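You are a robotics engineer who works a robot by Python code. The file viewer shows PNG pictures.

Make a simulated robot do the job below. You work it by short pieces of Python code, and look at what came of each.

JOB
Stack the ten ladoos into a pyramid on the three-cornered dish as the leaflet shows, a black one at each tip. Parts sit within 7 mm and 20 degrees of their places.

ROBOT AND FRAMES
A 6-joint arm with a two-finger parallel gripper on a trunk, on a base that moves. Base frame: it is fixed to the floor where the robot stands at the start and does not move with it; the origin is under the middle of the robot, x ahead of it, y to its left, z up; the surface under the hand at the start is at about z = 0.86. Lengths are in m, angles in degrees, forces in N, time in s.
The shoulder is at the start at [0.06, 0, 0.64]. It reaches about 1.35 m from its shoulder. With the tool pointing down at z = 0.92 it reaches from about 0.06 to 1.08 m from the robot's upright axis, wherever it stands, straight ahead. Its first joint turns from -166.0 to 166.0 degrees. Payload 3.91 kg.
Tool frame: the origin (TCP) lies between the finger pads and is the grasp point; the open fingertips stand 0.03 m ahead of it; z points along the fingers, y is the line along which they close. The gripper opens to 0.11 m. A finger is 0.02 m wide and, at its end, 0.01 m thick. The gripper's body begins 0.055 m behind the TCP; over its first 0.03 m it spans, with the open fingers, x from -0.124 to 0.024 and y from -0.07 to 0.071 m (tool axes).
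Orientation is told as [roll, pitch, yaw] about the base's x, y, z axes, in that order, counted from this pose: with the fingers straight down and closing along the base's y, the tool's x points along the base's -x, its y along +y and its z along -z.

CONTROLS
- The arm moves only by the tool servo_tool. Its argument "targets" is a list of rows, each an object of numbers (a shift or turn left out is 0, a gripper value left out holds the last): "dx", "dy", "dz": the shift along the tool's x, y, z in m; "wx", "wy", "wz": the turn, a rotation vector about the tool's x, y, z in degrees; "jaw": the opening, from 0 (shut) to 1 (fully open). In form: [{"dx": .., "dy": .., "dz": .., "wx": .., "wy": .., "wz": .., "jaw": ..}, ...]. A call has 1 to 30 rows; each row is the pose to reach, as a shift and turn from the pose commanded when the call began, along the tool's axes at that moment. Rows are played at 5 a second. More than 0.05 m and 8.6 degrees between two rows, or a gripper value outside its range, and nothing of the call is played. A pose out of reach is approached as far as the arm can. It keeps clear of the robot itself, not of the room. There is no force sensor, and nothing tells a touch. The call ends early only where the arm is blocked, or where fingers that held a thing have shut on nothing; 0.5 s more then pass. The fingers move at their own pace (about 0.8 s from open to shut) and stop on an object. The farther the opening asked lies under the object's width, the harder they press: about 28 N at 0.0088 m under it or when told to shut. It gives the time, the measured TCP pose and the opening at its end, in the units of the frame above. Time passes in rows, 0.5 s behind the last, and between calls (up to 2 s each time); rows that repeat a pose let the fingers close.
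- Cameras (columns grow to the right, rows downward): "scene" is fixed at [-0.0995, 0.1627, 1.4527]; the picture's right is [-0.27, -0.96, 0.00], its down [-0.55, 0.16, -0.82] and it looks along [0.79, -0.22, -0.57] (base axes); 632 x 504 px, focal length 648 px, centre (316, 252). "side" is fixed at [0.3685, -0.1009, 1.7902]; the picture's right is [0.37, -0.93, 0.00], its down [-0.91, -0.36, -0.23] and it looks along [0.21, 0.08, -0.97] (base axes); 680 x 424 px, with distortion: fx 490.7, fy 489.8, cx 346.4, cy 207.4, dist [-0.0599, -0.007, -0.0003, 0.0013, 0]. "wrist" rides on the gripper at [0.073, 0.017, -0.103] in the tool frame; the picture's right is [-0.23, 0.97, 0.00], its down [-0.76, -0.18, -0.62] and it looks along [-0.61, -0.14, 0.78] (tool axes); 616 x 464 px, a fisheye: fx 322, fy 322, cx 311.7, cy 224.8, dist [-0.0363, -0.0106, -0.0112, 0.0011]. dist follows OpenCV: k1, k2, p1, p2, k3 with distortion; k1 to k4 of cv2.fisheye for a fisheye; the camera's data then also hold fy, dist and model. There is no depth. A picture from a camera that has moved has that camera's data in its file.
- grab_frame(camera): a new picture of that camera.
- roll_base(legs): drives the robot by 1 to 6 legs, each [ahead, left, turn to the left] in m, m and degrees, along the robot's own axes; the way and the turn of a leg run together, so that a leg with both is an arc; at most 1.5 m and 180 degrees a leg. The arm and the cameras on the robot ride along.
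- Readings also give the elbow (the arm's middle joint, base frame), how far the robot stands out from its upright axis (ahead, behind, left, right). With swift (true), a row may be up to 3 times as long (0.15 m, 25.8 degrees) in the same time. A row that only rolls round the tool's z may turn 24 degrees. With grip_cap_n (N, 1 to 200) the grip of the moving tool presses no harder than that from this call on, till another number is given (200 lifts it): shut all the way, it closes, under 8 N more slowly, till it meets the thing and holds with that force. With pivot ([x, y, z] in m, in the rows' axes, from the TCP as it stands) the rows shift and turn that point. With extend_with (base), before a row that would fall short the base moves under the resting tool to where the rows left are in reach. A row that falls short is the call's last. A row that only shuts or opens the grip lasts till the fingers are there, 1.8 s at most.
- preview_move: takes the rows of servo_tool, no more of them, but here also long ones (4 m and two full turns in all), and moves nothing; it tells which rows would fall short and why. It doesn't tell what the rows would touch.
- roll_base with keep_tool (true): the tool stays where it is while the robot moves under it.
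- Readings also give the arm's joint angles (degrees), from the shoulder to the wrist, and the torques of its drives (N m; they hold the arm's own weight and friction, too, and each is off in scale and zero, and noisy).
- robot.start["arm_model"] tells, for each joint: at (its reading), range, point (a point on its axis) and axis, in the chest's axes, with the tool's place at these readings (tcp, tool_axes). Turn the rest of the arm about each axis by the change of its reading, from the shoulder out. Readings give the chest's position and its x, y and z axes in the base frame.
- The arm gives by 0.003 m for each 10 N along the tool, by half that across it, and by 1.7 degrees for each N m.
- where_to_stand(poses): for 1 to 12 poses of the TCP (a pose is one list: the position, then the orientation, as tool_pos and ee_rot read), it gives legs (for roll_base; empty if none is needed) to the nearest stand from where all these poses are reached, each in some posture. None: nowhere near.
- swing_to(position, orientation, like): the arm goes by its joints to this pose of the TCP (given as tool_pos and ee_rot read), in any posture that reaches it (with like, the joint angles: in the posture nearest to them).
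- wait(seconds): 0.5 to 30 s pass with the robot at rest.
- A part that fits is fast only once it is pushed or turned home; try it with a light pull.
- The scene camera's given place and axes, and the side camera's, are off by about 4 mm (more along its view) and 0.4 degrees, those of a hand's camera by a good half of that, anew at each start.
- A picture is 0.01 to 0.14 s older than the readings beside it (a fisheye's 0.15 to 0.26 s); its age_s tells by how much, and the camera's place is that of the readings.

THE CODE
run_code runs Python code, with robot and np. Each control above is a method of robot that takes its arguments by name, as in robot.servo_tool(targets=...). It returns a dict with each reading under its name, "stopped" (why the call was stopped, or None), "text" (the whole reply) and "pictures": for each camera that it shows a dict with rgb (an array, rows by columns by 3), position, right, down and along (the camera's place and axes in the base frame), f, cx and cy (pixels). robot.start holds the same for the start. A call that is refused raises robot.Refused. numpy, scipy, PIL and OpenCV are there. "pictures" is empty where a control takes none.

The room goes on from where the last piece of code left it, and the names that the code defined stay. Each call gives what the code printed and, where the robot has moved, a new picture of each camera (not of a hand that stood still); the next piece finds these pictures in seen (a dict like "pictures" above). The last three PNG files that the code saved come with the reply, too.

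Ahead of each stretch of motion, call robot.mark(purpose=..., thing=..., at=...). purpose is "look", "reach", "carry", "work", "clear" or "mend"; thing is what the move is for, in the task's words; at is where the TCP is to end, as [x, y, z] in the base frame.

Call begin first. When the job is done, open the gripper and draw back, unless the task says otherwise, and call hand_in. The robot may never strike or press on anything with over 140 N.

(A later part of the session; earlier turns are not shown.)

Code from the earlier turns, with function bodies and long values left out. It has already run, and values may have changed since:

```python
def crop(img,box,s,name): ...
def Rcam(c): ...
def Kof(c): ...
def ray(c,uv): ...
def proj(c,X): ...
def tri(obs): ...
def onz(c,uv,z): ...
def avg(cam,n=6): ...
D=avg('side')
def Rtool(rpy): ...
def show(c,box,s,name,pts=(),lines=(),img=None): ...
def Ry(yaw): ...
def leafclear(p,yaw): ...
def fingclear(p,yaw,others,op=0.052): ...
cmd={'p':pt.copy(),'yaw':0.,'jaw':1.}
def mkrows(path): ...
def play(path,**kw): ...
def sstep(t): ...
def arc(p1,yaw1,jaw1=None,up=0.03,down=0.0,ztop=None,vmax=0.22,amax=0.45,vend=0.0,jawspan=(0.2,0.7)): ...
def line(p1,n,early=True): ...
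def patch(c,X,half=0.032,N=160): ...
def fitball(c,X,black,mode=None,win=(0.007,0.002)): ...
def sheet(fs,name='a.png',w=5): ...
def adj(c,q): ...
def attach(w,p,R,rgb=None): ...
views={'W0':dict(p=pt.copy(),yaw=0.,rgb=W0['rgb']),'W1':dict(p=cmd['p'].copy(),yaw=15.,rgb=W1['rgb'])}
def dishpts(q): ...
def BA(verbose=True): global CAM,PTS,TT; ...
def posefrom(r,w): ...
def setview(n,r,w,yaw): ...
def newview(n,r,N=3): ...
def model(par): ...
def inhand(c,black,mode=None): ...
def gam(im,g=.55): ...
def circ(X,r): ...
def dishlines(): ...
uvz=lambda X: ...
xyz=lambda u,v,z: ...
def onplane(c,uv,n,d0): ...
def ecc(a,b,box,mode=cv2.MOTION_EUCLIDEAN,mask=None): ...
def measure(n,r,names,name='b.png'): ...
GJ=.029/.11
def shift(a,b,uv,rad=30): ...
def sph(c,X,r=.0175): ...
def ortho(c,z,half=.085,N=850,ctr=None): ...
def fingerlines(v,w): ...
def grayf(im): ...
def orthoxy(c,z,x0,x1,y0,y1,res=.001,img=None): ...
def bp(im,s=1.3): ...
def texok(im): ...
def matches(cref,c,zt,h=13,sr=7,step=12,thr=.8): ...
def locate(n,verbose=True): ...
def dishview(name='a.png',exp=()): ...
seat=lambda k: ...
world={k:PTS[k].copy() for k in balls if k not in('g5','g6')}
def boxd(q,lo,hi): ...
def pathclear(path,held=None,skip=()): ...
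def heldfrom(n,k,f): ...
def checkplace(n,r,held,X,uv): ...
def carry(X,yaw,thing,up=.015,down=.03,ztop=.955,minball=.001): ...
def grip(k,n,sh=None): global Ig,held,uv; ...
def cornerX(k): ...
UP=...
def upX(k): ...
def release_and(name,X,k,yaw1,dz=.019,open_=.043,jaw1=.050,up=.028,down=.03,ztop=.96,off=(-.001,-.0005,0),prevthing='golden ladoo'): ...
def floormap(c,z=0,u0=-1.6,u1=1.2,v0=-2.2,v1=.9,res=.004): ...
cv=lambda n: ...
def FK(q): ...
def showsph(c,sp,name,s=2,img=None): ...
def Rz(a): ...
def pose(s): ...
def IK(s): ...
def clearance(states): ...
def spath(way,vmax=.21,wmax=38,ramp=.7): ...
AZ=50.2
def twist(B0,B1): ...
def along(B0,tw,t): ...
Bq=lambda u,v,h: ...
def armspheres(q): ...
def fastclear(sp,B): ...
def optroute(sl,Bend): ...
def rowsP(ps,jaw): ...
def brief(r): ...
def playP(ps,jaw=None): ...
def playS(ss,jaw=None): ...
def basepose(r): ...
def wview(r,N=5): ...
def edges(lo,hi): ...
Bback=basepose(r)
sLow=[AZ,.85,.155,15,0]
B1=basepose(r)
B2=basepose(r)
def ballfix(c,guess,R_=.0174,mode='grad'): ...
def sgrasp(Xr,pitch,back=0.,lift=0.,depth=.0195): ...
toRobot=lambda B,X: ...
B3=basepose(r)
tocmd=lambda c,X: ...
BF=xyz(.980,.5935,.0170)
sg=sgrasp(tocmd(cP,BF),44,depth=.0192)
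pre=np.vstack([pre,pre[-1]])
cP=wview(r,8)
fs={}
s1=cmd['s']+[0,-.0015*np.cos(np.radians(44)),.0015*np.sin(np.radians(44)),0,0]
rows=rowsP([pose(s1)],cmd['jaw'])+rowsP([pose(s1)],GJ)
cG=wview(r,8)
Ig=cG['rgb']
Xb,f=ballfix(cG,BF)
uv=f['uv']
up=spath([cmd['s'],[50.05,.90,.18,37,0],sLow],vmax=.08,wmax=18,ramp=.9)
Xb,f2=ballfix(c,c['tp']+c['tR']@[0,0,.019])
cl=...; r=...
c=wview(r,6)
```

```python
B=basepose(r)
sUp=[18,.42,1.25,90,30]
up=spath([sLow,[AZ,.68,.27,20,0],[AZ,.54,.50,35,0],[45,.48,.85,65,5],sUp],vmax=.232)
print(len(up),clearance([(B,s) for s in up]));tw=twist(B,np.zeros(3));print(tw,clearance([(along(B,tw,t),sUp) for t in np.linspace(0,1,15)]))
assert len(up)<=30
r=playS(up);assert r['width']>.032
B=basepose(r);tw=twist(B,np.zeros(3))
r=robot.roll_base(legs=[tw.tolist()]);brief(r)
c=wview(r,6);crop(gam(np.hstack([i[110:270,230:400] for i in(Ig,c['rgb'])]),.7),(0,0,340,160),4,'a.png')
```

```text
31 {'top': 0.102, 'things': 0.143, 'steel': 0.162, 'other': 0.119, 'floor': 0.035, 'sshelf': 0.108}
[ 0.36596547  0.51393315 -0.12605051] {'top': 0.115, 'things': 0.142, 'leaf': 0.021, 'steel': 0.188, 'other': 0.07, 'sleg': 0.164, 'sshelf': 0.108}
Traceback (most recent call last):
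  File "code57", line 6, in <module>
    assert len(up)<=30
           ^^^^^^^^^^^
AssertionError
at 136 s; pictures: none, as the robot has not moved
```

```python
sUp=[14,.42,1.22,90,32]
up=spath([sLow,[AZ,.68,.27,20,0],[47,.54,.50,35,0],[36,.48,.85,65,10],sUp],vmax=.235,ramp=.65)
cl=clearance([(B,s) for s in up]);print(len(up),cl);tw=twist(B,np.zeros(3));print(tw,clearance([(along(B,tw,t),sUp) for t in np.linspace(0,1,15)]))
assert len(up)<=30 and min(cl.values())>.03
r=playS(up);assert r['width']>.032
B=basepose(r);tw=twist(B,np.zeros(3))
r=robot.roll_base(legs=[tw.tolist()]);brief(r)
c=wview(r,6);crop(gam(np.hstack([i[110:270,230:400] for i in(Ig,c['rgb'])]),.7),(0,0,340,160),4,'a.png')
```

```text
30 {'top': 0.102, 'things': 0.143, 'steel': 0.109, 'other': 0.119, 'floor': 0.035, 'sleg': 0.186, 'sshelf': 0.108}
[ 0.36596547  0.51393315 -0.12605051] {'top': 0.114, 'things': 0.141, 'leaf': 0.042, 'steel': 0.151, 'other': 0.07, 'sleg': 0.164, 'sshelf': 0.108}
t 143.4 stopped None tool [ 0.344 -0.251  1.018] [0.2, -0.3, -18.3] w 0.0332 q [-14.3, -17.0, 0.0, 111.5, 0.0, 85.1, 32.4] base [-0.3669, -0.5147, 0.2] [ 0.048 -0.63   0.   ] elbow [ 0.021 -0.698  1.222] tq [-2.91, -7.09, 0.23, -20.38, 0.14, -0.25, 0.35]
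t 147.0 stopped None tool [0.297 0.371 1.018] [0.2, -0.4, -18.6] w 0.0332 q [-14.3, -17.1, 0.0, 111.5, 0.0, 85.1, 32.4] base [-0.0068, -0.0052, -0.7] [-0.002 -0.008  0.   ] elbow [-0.031 -0.075  1.218] tq [-2.49, -5.81, 0.28, -20.98, 0.15, -0.2, 0.31]
at 147 s; pictures: scene, wrist, side, a.png
```

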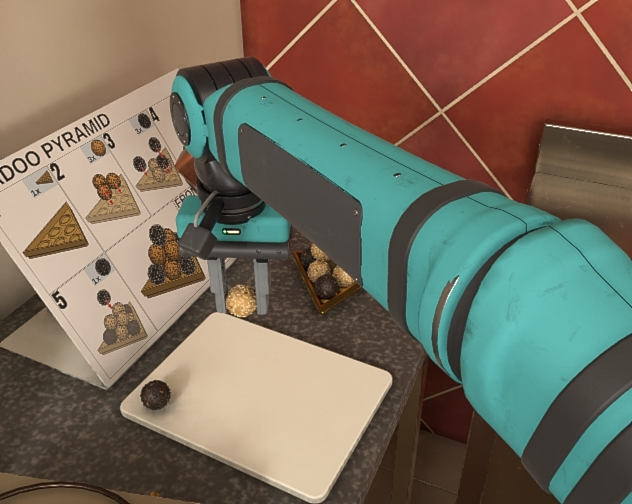

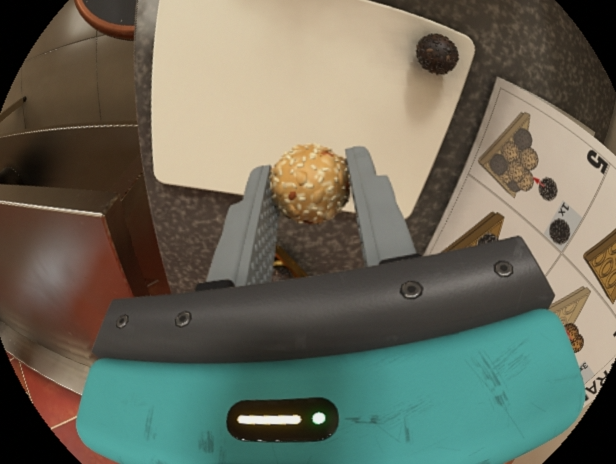

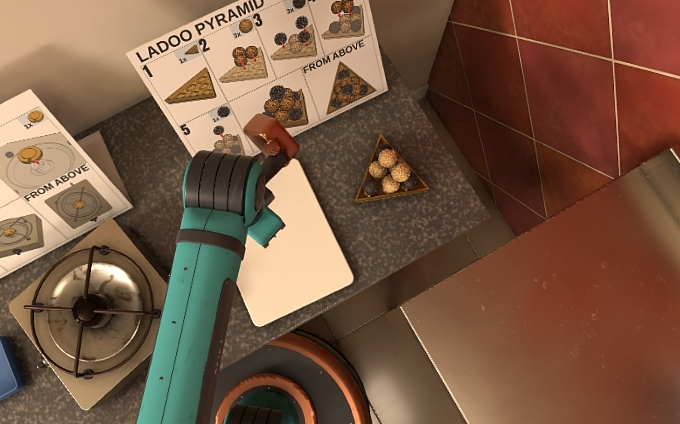

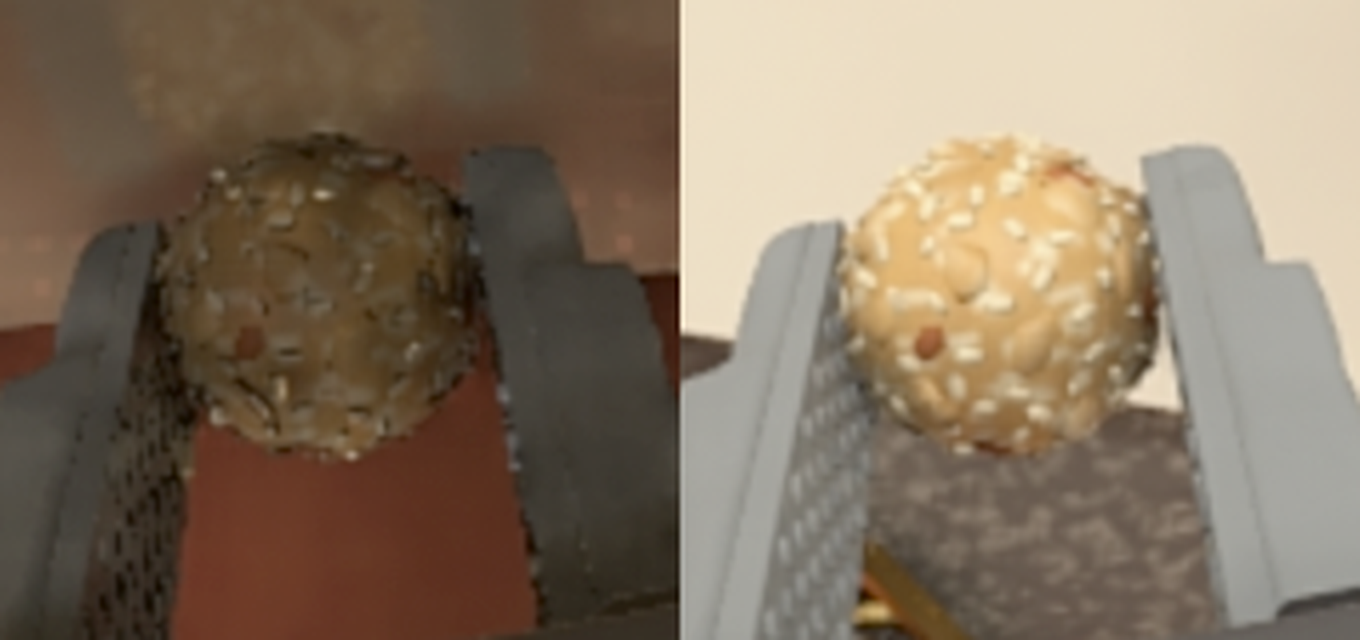

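```python
cmd['p']=c['tp'].copy();cmd['R']=c['tR'].copy();cmd['yaw']=-18.6
H=dict(CAM['H']);fs={}
for n,im in[('now',c['rgb'])]+[(n,views[n]['rgb']) for n in('W2','W6','W12','W24','W27')]:
    H['rgb']=im;f=fs[n]=fitball(H,[0,0,.019],False,win=(.003,.002));print(n,f['uv'].round(1),(H['position']+ray(H,f['uv'])*.0172/np.sin(f['ang'])).round(4))
sheet(fs,'b.png',6)
uv=fs['now']['uv'];Ig=c['rgb'];d=ray(H,uv);held=H['position']+d*(.0188-H['position'][2])/d[2];held[1]=0;print(held)
tgt=upX('uB')-Ry(-29)@held
path=arc(tgt+[0,0,.03],-29.,up=0,down=.006,ztop=1.0,vmax=.17,amax=.35);pathclear(path,held);path.append(path[-1])
robot.mark(purpose='carry',thing='golden ladoo',at=tgt.tolist())
r=playP([(p,Ry(y)) for p,y,j in path]);cmd['yaw']=-29.
checkplace('W30',r,held,UP['uB'],uv)
cs=dict(CAM['S']);cs['rgb']=avg('scene',4)['rgb'];p30,R30=locate('W30',False)
show(cs,(290,200,380,300),10,'c.png',[],fingerlines(dict(p=p30,R=R30),.0335)+[sph(cs,p30+R30@held)])
```

```text
now [310.  184.5] [ 0.0024 -0.0003  0.017 ]
W2 [311.9 184.9] [-0.0021 -0.0005  0.0239]
W6 [311.  185.8] [ 0.0006 -0.0003  0.0188]
W12 [310.4 185.5] [ 0.0008 -0.0005  0.0189]
W24 [311.9 185.3] [0.0005 0.0001 0.0193]
W27 [311.3 187.2] [ 0.0005 -0.0002  0.0177]
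[0.00137876 0.         0.0188    ]
clear: fingers (np.float64(0.0134), 'uA') ball (np.float64(0.0156), 'uA') leaflet 0.131
t 150.3 stopped None tool [0.541 0.368 0.942] [-0.1, 0.3, -29.0] w 0.0332 q [5.1, 0.8, 0.0, 102.7, 0.1, 76.5, 23.4] base [-0.0069, -0.0053, -0.7] [-0.002 -0.008  0.   ] elbow [0.089 0.059 1.233] tq [-2.82, -24.53, 0.72, -20.14, 0.23, -0.29, 0.35]
W30 pose - cmd [-0.2 -1.3 -0.3] [0.06 0.15 0.01]
slip (0.973, array([-0.2 ,  0.08]), array([1.0007, 1.0043], dtype=float32)) torques -24.53 -20.14
ball - goal (readings) [-0.2 -1.3 33.2]
W30 181 corr [-0.36  0.8   1.99 -0.   -0.18  0.1 ] +- [0.12 0.13 0.07 0.05 0.05 0.02] med px 0.0736016723695343
ball - goal (picture) [-0.5 -0.5 35.2]
at 150 s; pictures: scene, wrist, side, b.png, a.png, c.png
```

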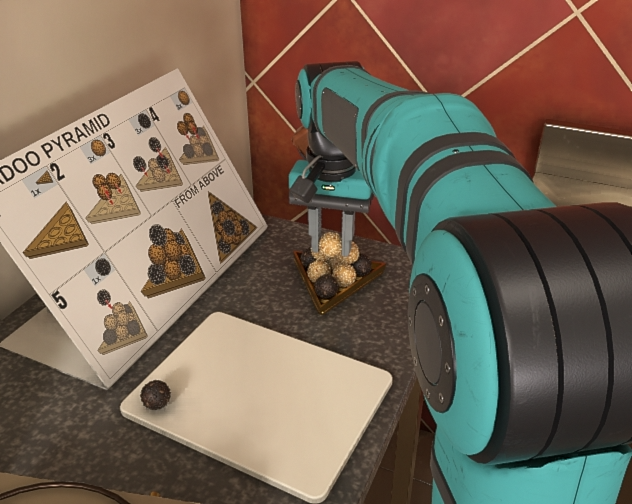

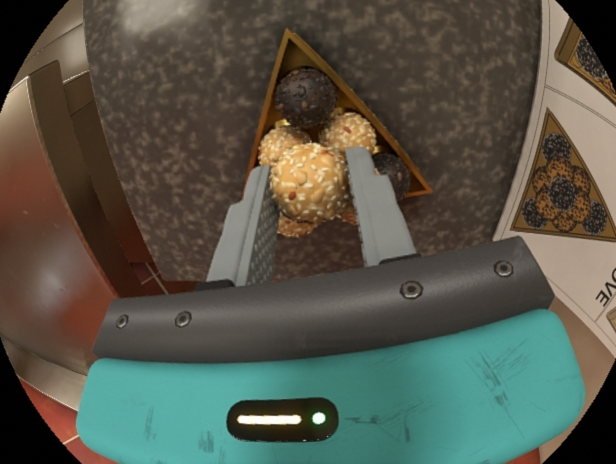

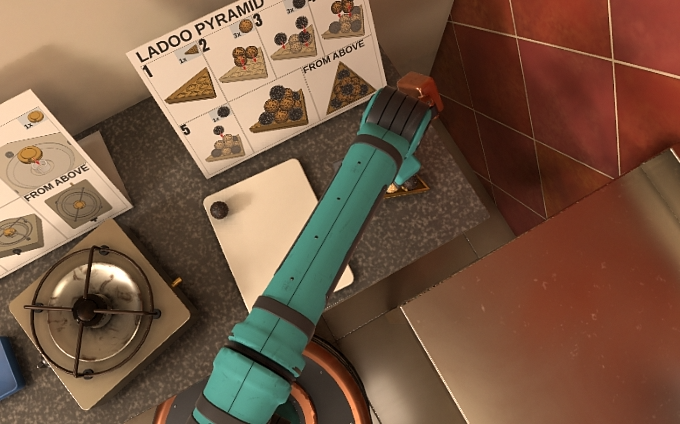

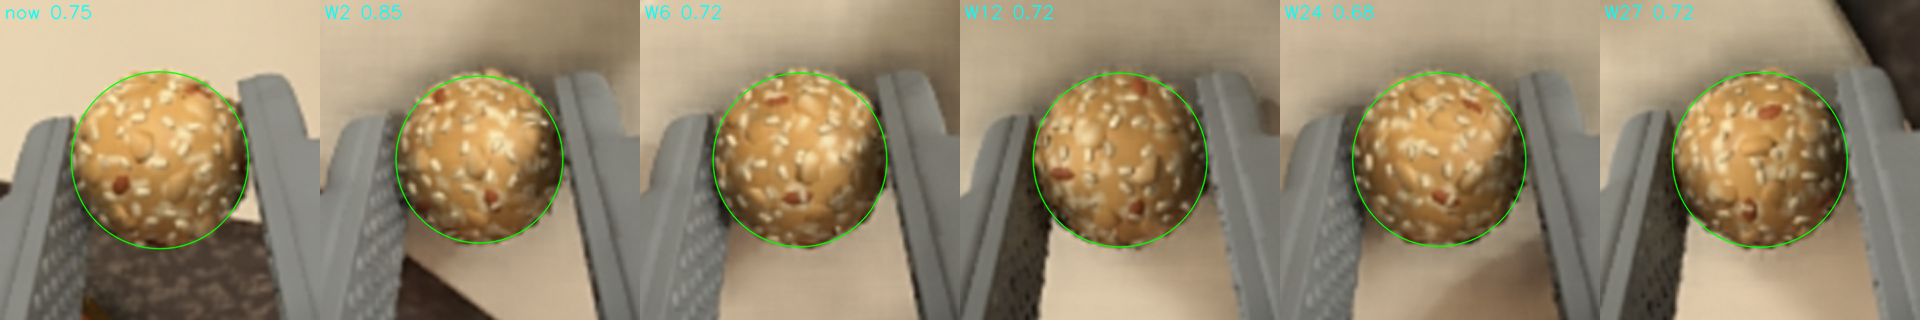

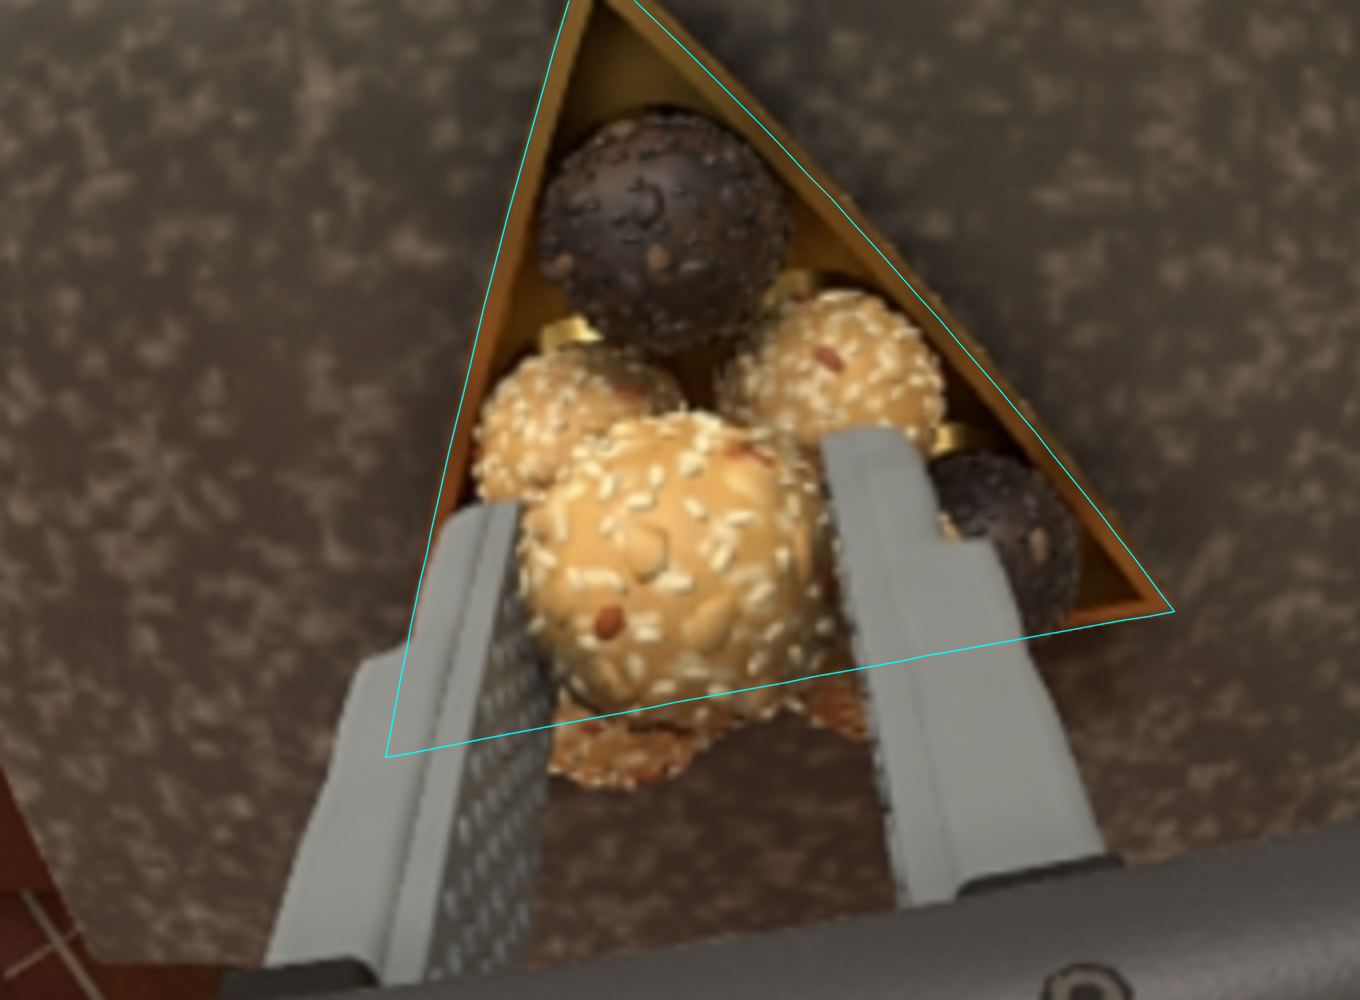

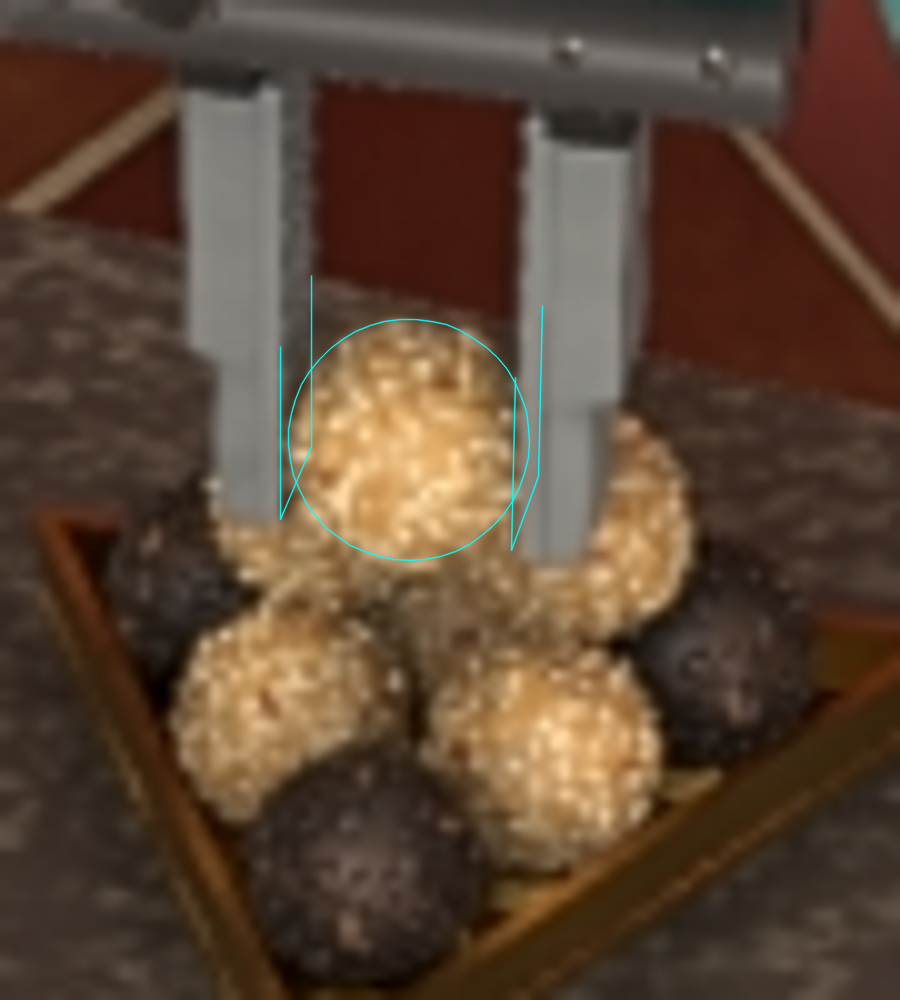

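```python
tg=cmd['p']+[.0005,.0006,0];tg[2]=.9113
path=line(tg,6);pathclear(path,held)
r=play(path)
checkplace('W31',r,held,UP['uB'],uv)
```

```text
clear: fingers (np.float64(0.001), 'sAB') ball (np.float64(0.0015), 'sAB') leaflet 0.115
t 151.8 rows 6 stopped None cmd [ 0.6526 -0.0621  0.9113] -29.0 read-cmd mm [-2.1 -1.1  1.9] [-0.1, 0.3, -29.0] w 0.0332
W31 pose - cmd [-2.1 -1.3  1. ] [0.05 0.17 0.01]
slip (0.975, array([-0.19,  0.08]), array([1.0014, 1.0032], dtype=float32)) torques -25.61 -19.86
ball - goal (readings) [-1.6 -0.7  3.9]
W31 167 corr [ 0.49  0.75  0.41  0.03 -0.17  0.09] +- [0.1  0.09 0.06 0.04 0.06 0.02] med px 0.082661907032886
ball - goal (picture) [-1.1  0.1  4.3]
at 152 s; pictures: scene, wrist, side, a.png
```

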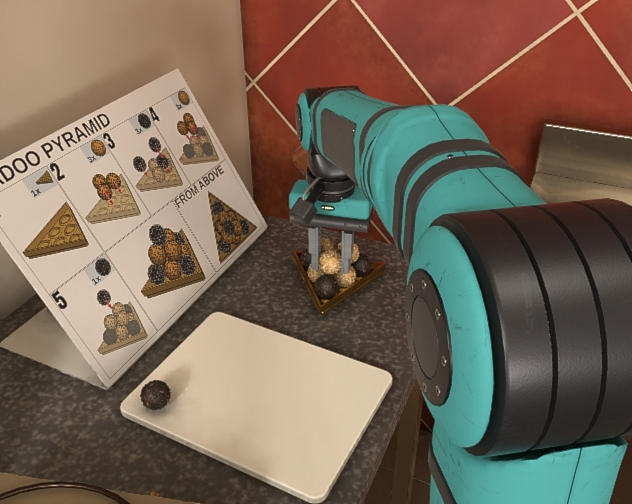

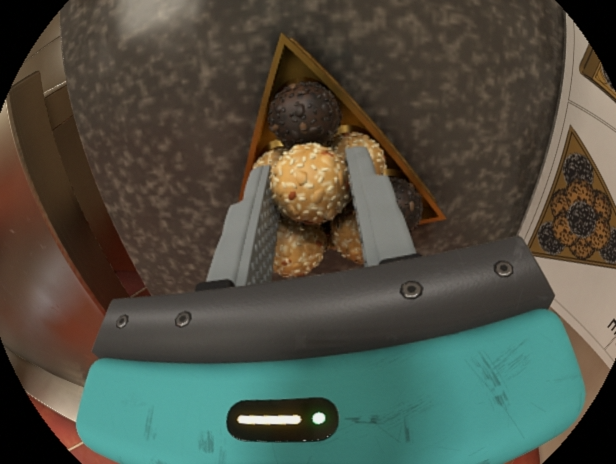

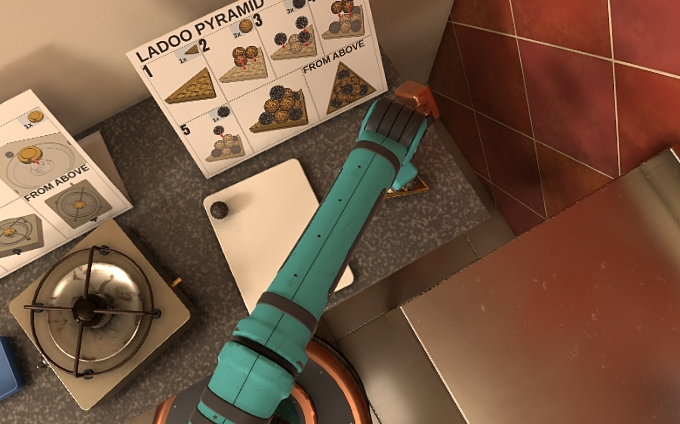

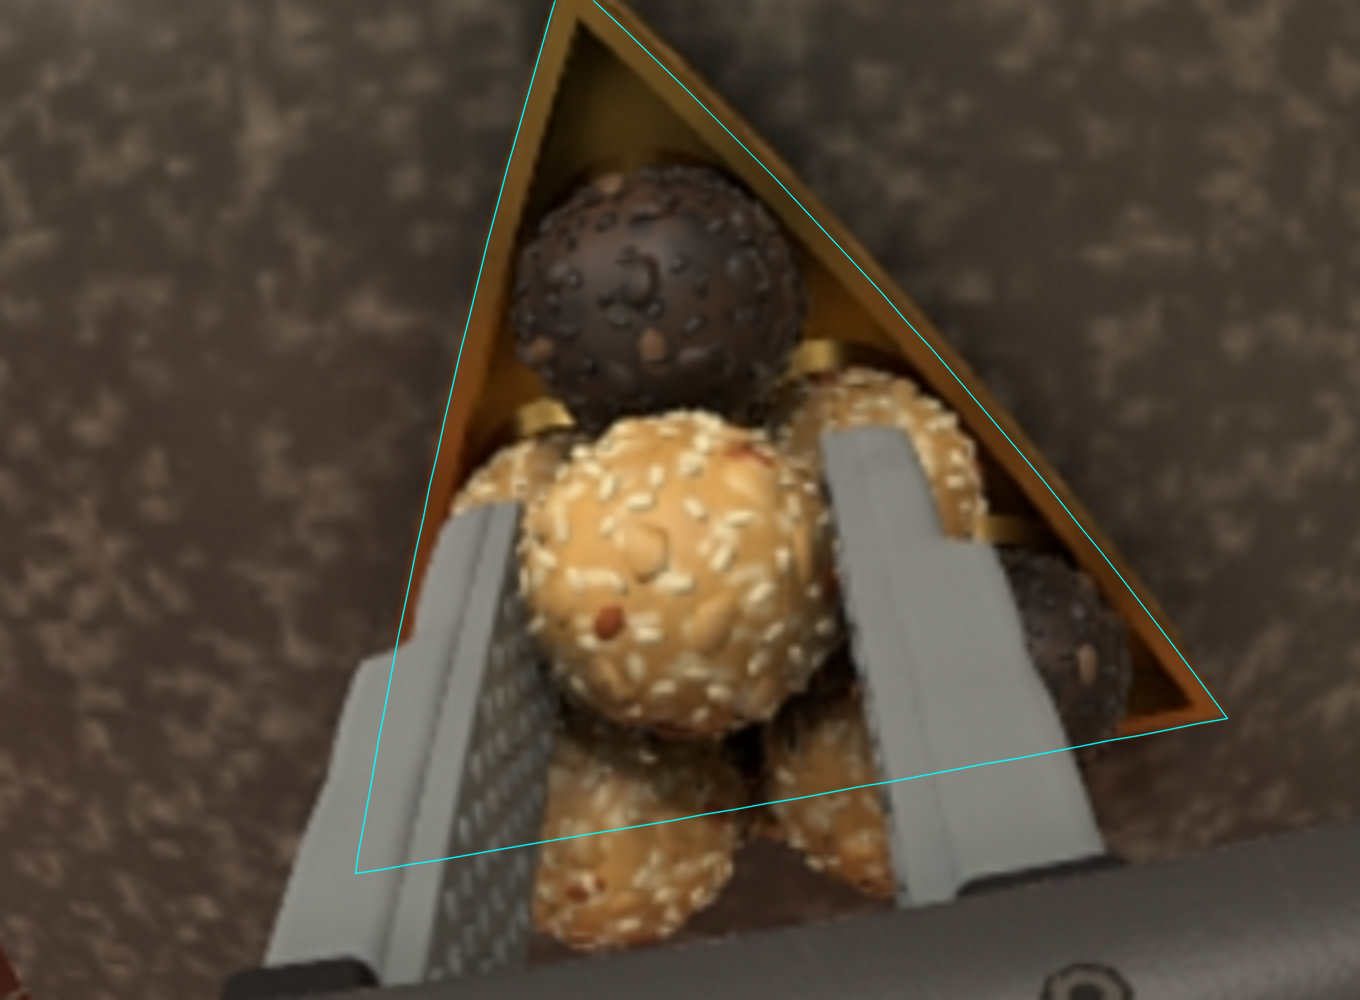

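```python
r=release_and('uB',UP['uB'],'k2',-50.,dz=.0192,ztop=.975,off=(0,.0007,0))
c,fs=measure('W32',r,['k2']);locate('W32')
_=dishview(exp=[X for k,X in world.items() if k[0]=='u'])
```

```text
clear: fingers (np.float64(0.0023), 'sBC') ball (1,) leaflet 0.043
t 152.8 rows 1 stopped None cmd [ 0.6526 -0.0621  0.9113] -29.0 read-cmd mm [-2.1 -1.   1.8] [-0.1, 0.3, -29.0] w 0.0427
t 156.7 rows 17 stopped None cmd [0.4772 0.208  0.887 ] -50.0 read-cmd mm [-0.7 -1.2 -0.2] [0.0, 0.1, -50.0] w 0.0498
W32 pose - cmd [-0.8 -1.4 -0.9] [-0.04 -0.03  0.01]
k2 d mm [-0.3  0.6  0. ] in tool [ 0.7  1.2 18.3] r 17.37
W32 24 corr [-0.37  0.53  1.57  0.02  0.    0.03] +- [0.23 0.36 0.76 0.24 0.22 0.09] med px 0.1106421746453492
at 157 s; pictures: scene, wrist, side, b.png, a.png
```

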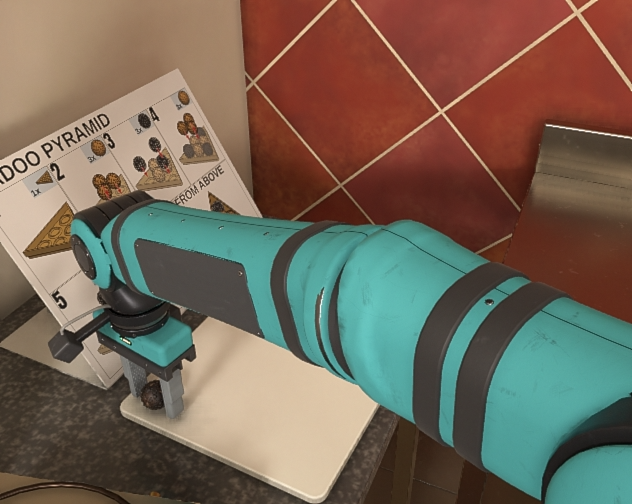

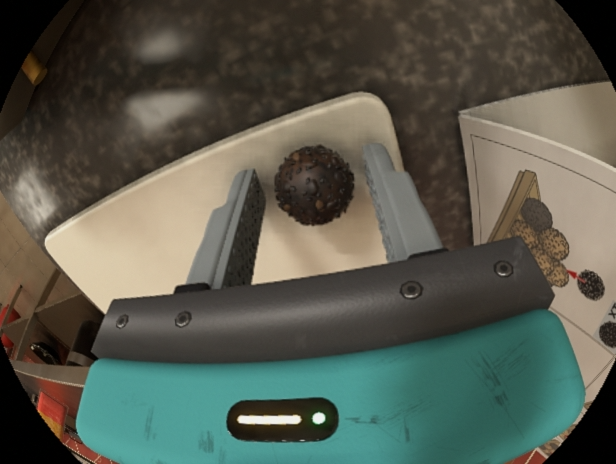

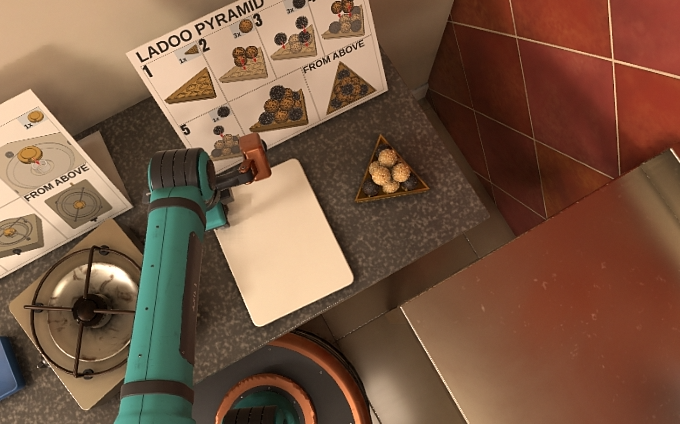

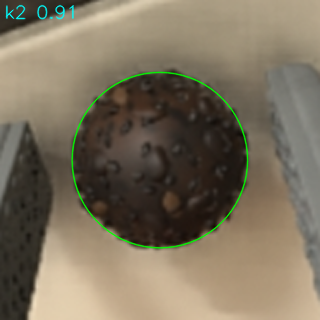

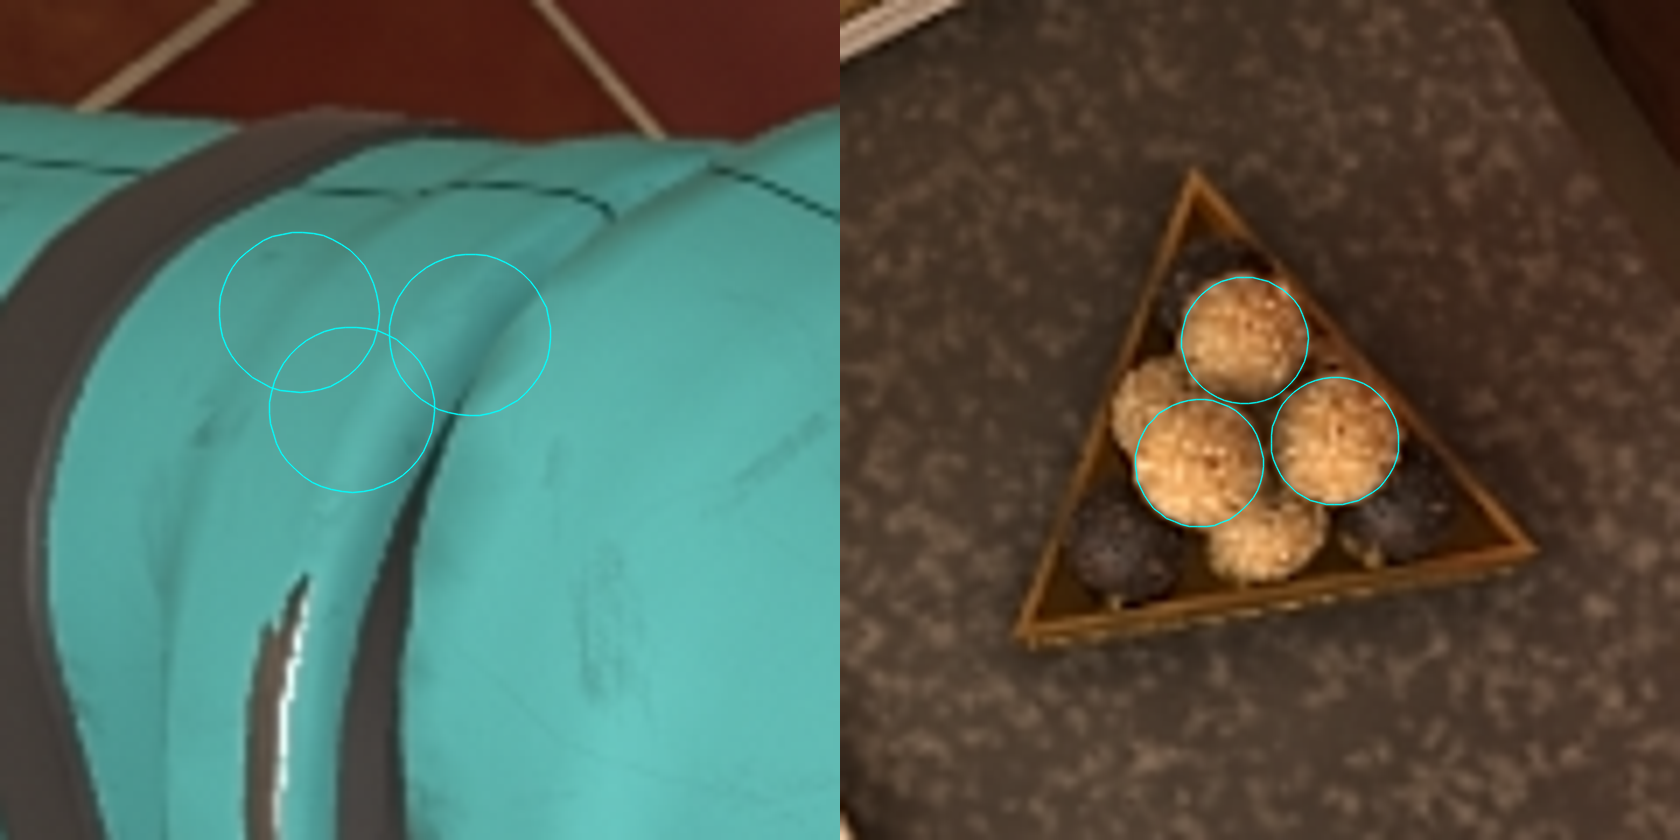

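```python
grip('k2','W33',Ry(-50)@[0,.001,0]+[0,0,.0014])
DOFF=np.array([-.0010,-.0005,.0008])
r=carry(upX('utop'),-29.,'black ladoo',up=.025,down=.022,ztop=1.0,minball=-.001) if False else None
X=upX('utop');tgt=X-Ry(-29)@held-DOFF
path=arc(tgt,-29.,up=.025,down=.022,ztop=1.0,vmax=.17,amax=.3);a,b,l=pathclear(path,held);assert a>.0003 and b>-.001 and l>.012
robot.mark(purpose='carry',thing='black ladoo',at=tgt.tolist())
r=play(path)
checkplace('W34',r,held,UP['utop'],uv)
```

```text
t 157.3 rows 2 stopped None cmd [0.4779 0.2087 0.8884] -50.0 read-cmd mm [-1.2  0.2  0.8] [0.0, 0.1, -50.0] w 0.0338
W33 pose - cmd [-1.9 -0.1  0.3] [ 0.    0.   -0.03]
held [-1.1  0.  20.9]
clear: fingers (np.float64(0.0009), 'uA') ball (np.float64(-0.0006), 'uA') leaflet 0.044
t 161.9 rows 21 stopped None cmd [ 0.6702 -0.0715  0.9379] -29.0 read-cmd mm [-0.7 -2.4  0.9] [-0.1, -0.1, -29.1] w 0.0338
W34 pose - cmd [-0.8 -1.9  0.4] [-0.14 -0.06 -0.07]
slip (0.913, array([ 0.51, -0.37]), array([1.0103, 1.0001], dtype=float32)) torques -23.9 -19.58
ball - goal (readings) [ 0.2 -1.4  1. ]
W34 161 corr [-0.22  1.43  0.47  0.05 -0.1   0.01] +- [0.13 0.13 0.07 0.06 0.06 0.02] med px 0.08183584917938447
ball - goal (picture) [0.  0.  1.5]
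at 162 s; pictures: scene, wrist, side, b.png, a.png
```

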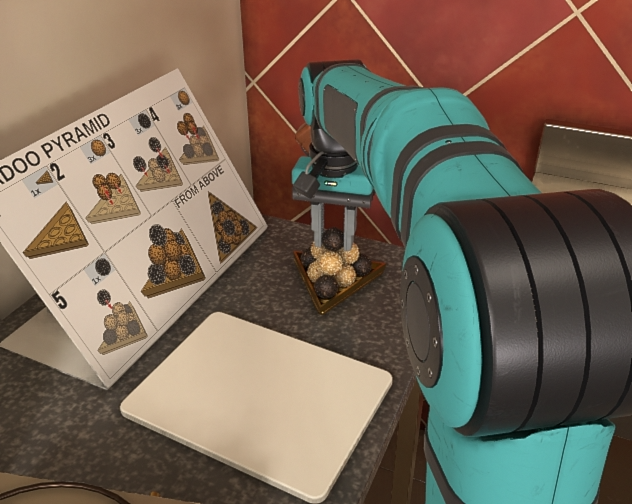

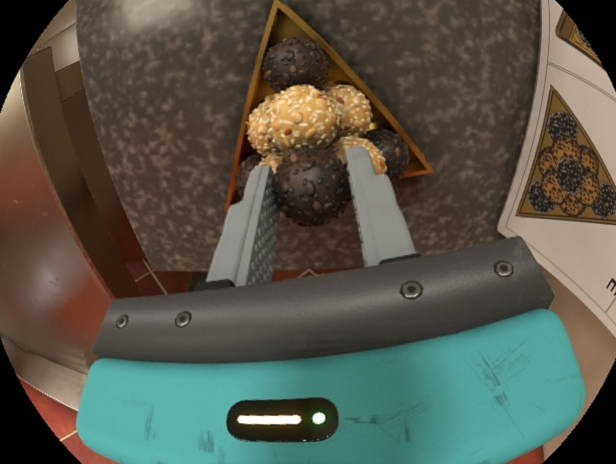

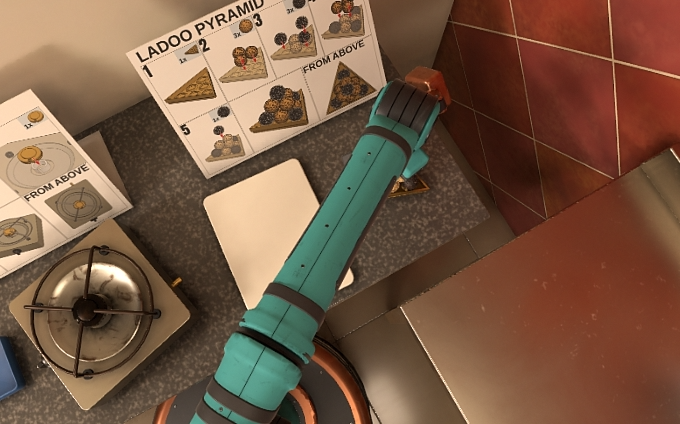

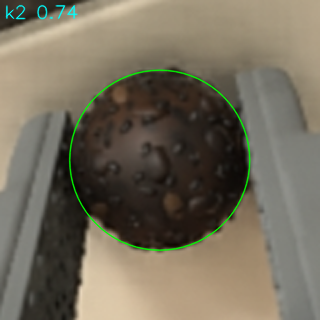

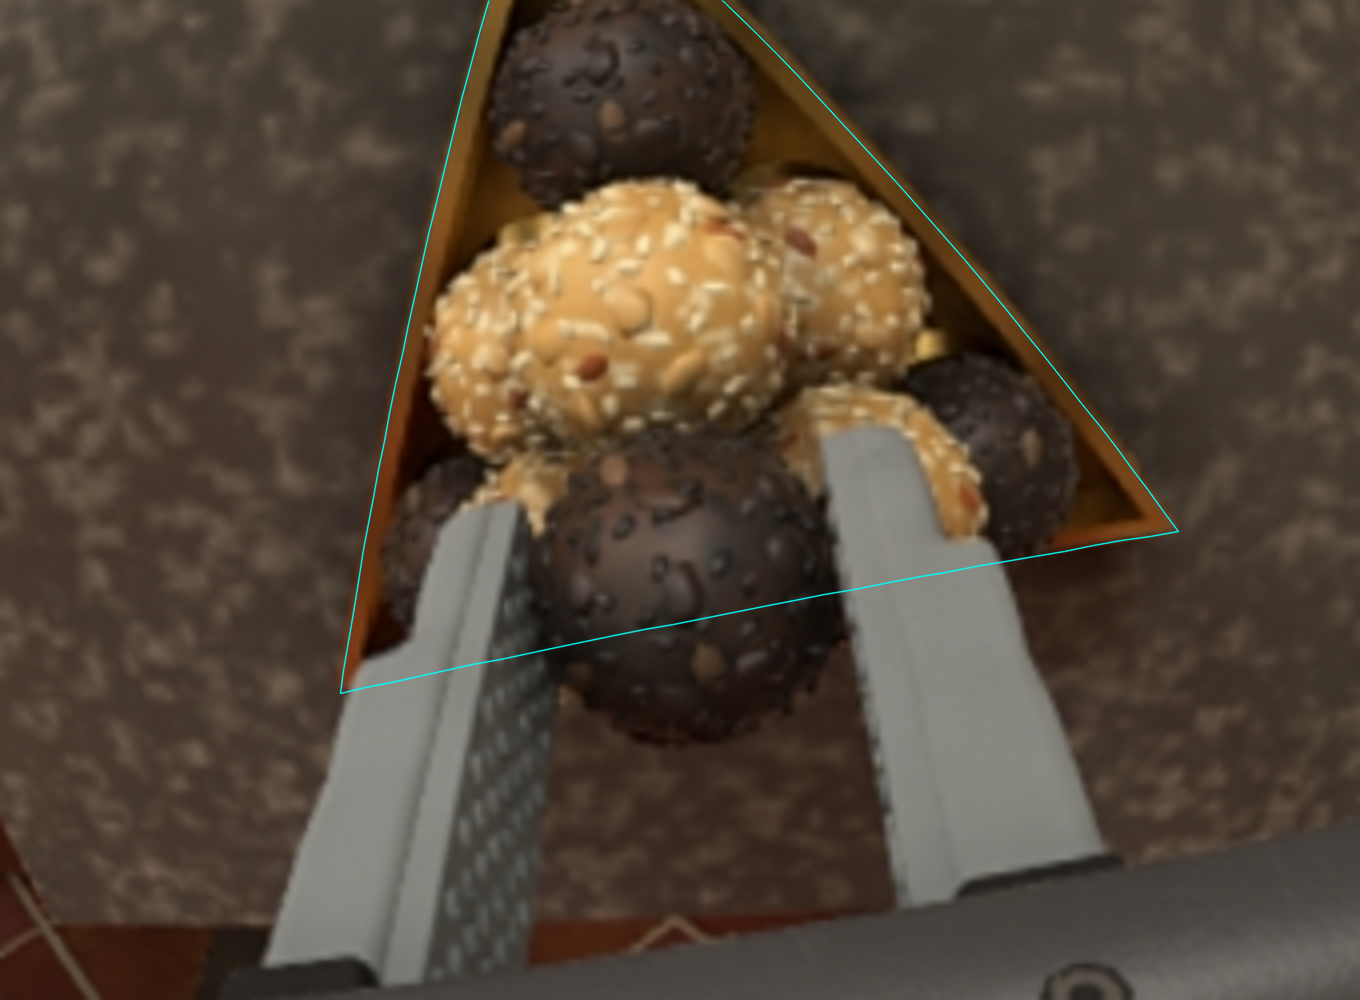

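```python
world['utop']=UP['utop'];end=np.array([.52,-.30,1.06])
robot.mark(purpose='clear',thing='black ladoo',at=end.tolist())
play([(cmd['p'],cmd['yaw'],.042/.11)])
path=arc(end,-29.,1.,up=.04,ztop=1.04);pathclear(path);r=play(path)
cs,cd=dishview('a.png',exp=list(world.values()))
dishview('b.png')
for k in('utop','sB','sC','uA','uB','uC'):
    X=world[k];a=fitball(cs,X,True,mode='grad',win=(.0025,.002));b=fitball(cd,X,True,mode='grad',win=(.0025,.002))
    print(k,((tri([(cs,a['uv']),(cd,b['uv'])])[0]-X)*1000).round(1),round(a['inl'],2),round(b['inl'],2))
df=np.clip(np.abs(cd['rgb'].astype(float)-D['rgb'])*4,0,255).astype(np.uint8);crop(df,(0,0,680,424),2,'c.png')
```

```text
t 162.4 rows 1 stopped None cmd [ 0.6702 -0.0715  0.9379] -29.0 read-cmd mm [-0.8 -2.2  0.9] [-0.2, -0.1, -29.1] w 0.0416
clear: fingers (np.float64(0.0021), 'uC') ball (1,) leaflet 0.126
t 165.7 rows 12 stopped None cmd [ 0.52 -0.3   1.06] -29.0 read-cmd mm [-0.1 -0.6 -0.7] [0.0, 0.0, -29.1] w 0.1101
utop [-0.8  0.4  0.9] 0.65 0.65
sB [ 1.2  0.9 -2.2] 0.69 0.52
sC [-1.  -0.1  0.7] 0.52 0.42
uA [-0.7  0.4  0.9] 0.64 0.5
uB [-0.3 -0.   0.4] 0.55 0.58
uC [-0.2 -0.2 -0.2] 0.47 0.69
at 166 s; pictures: scene, wrist, side, a.png, b.png, c.png
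```

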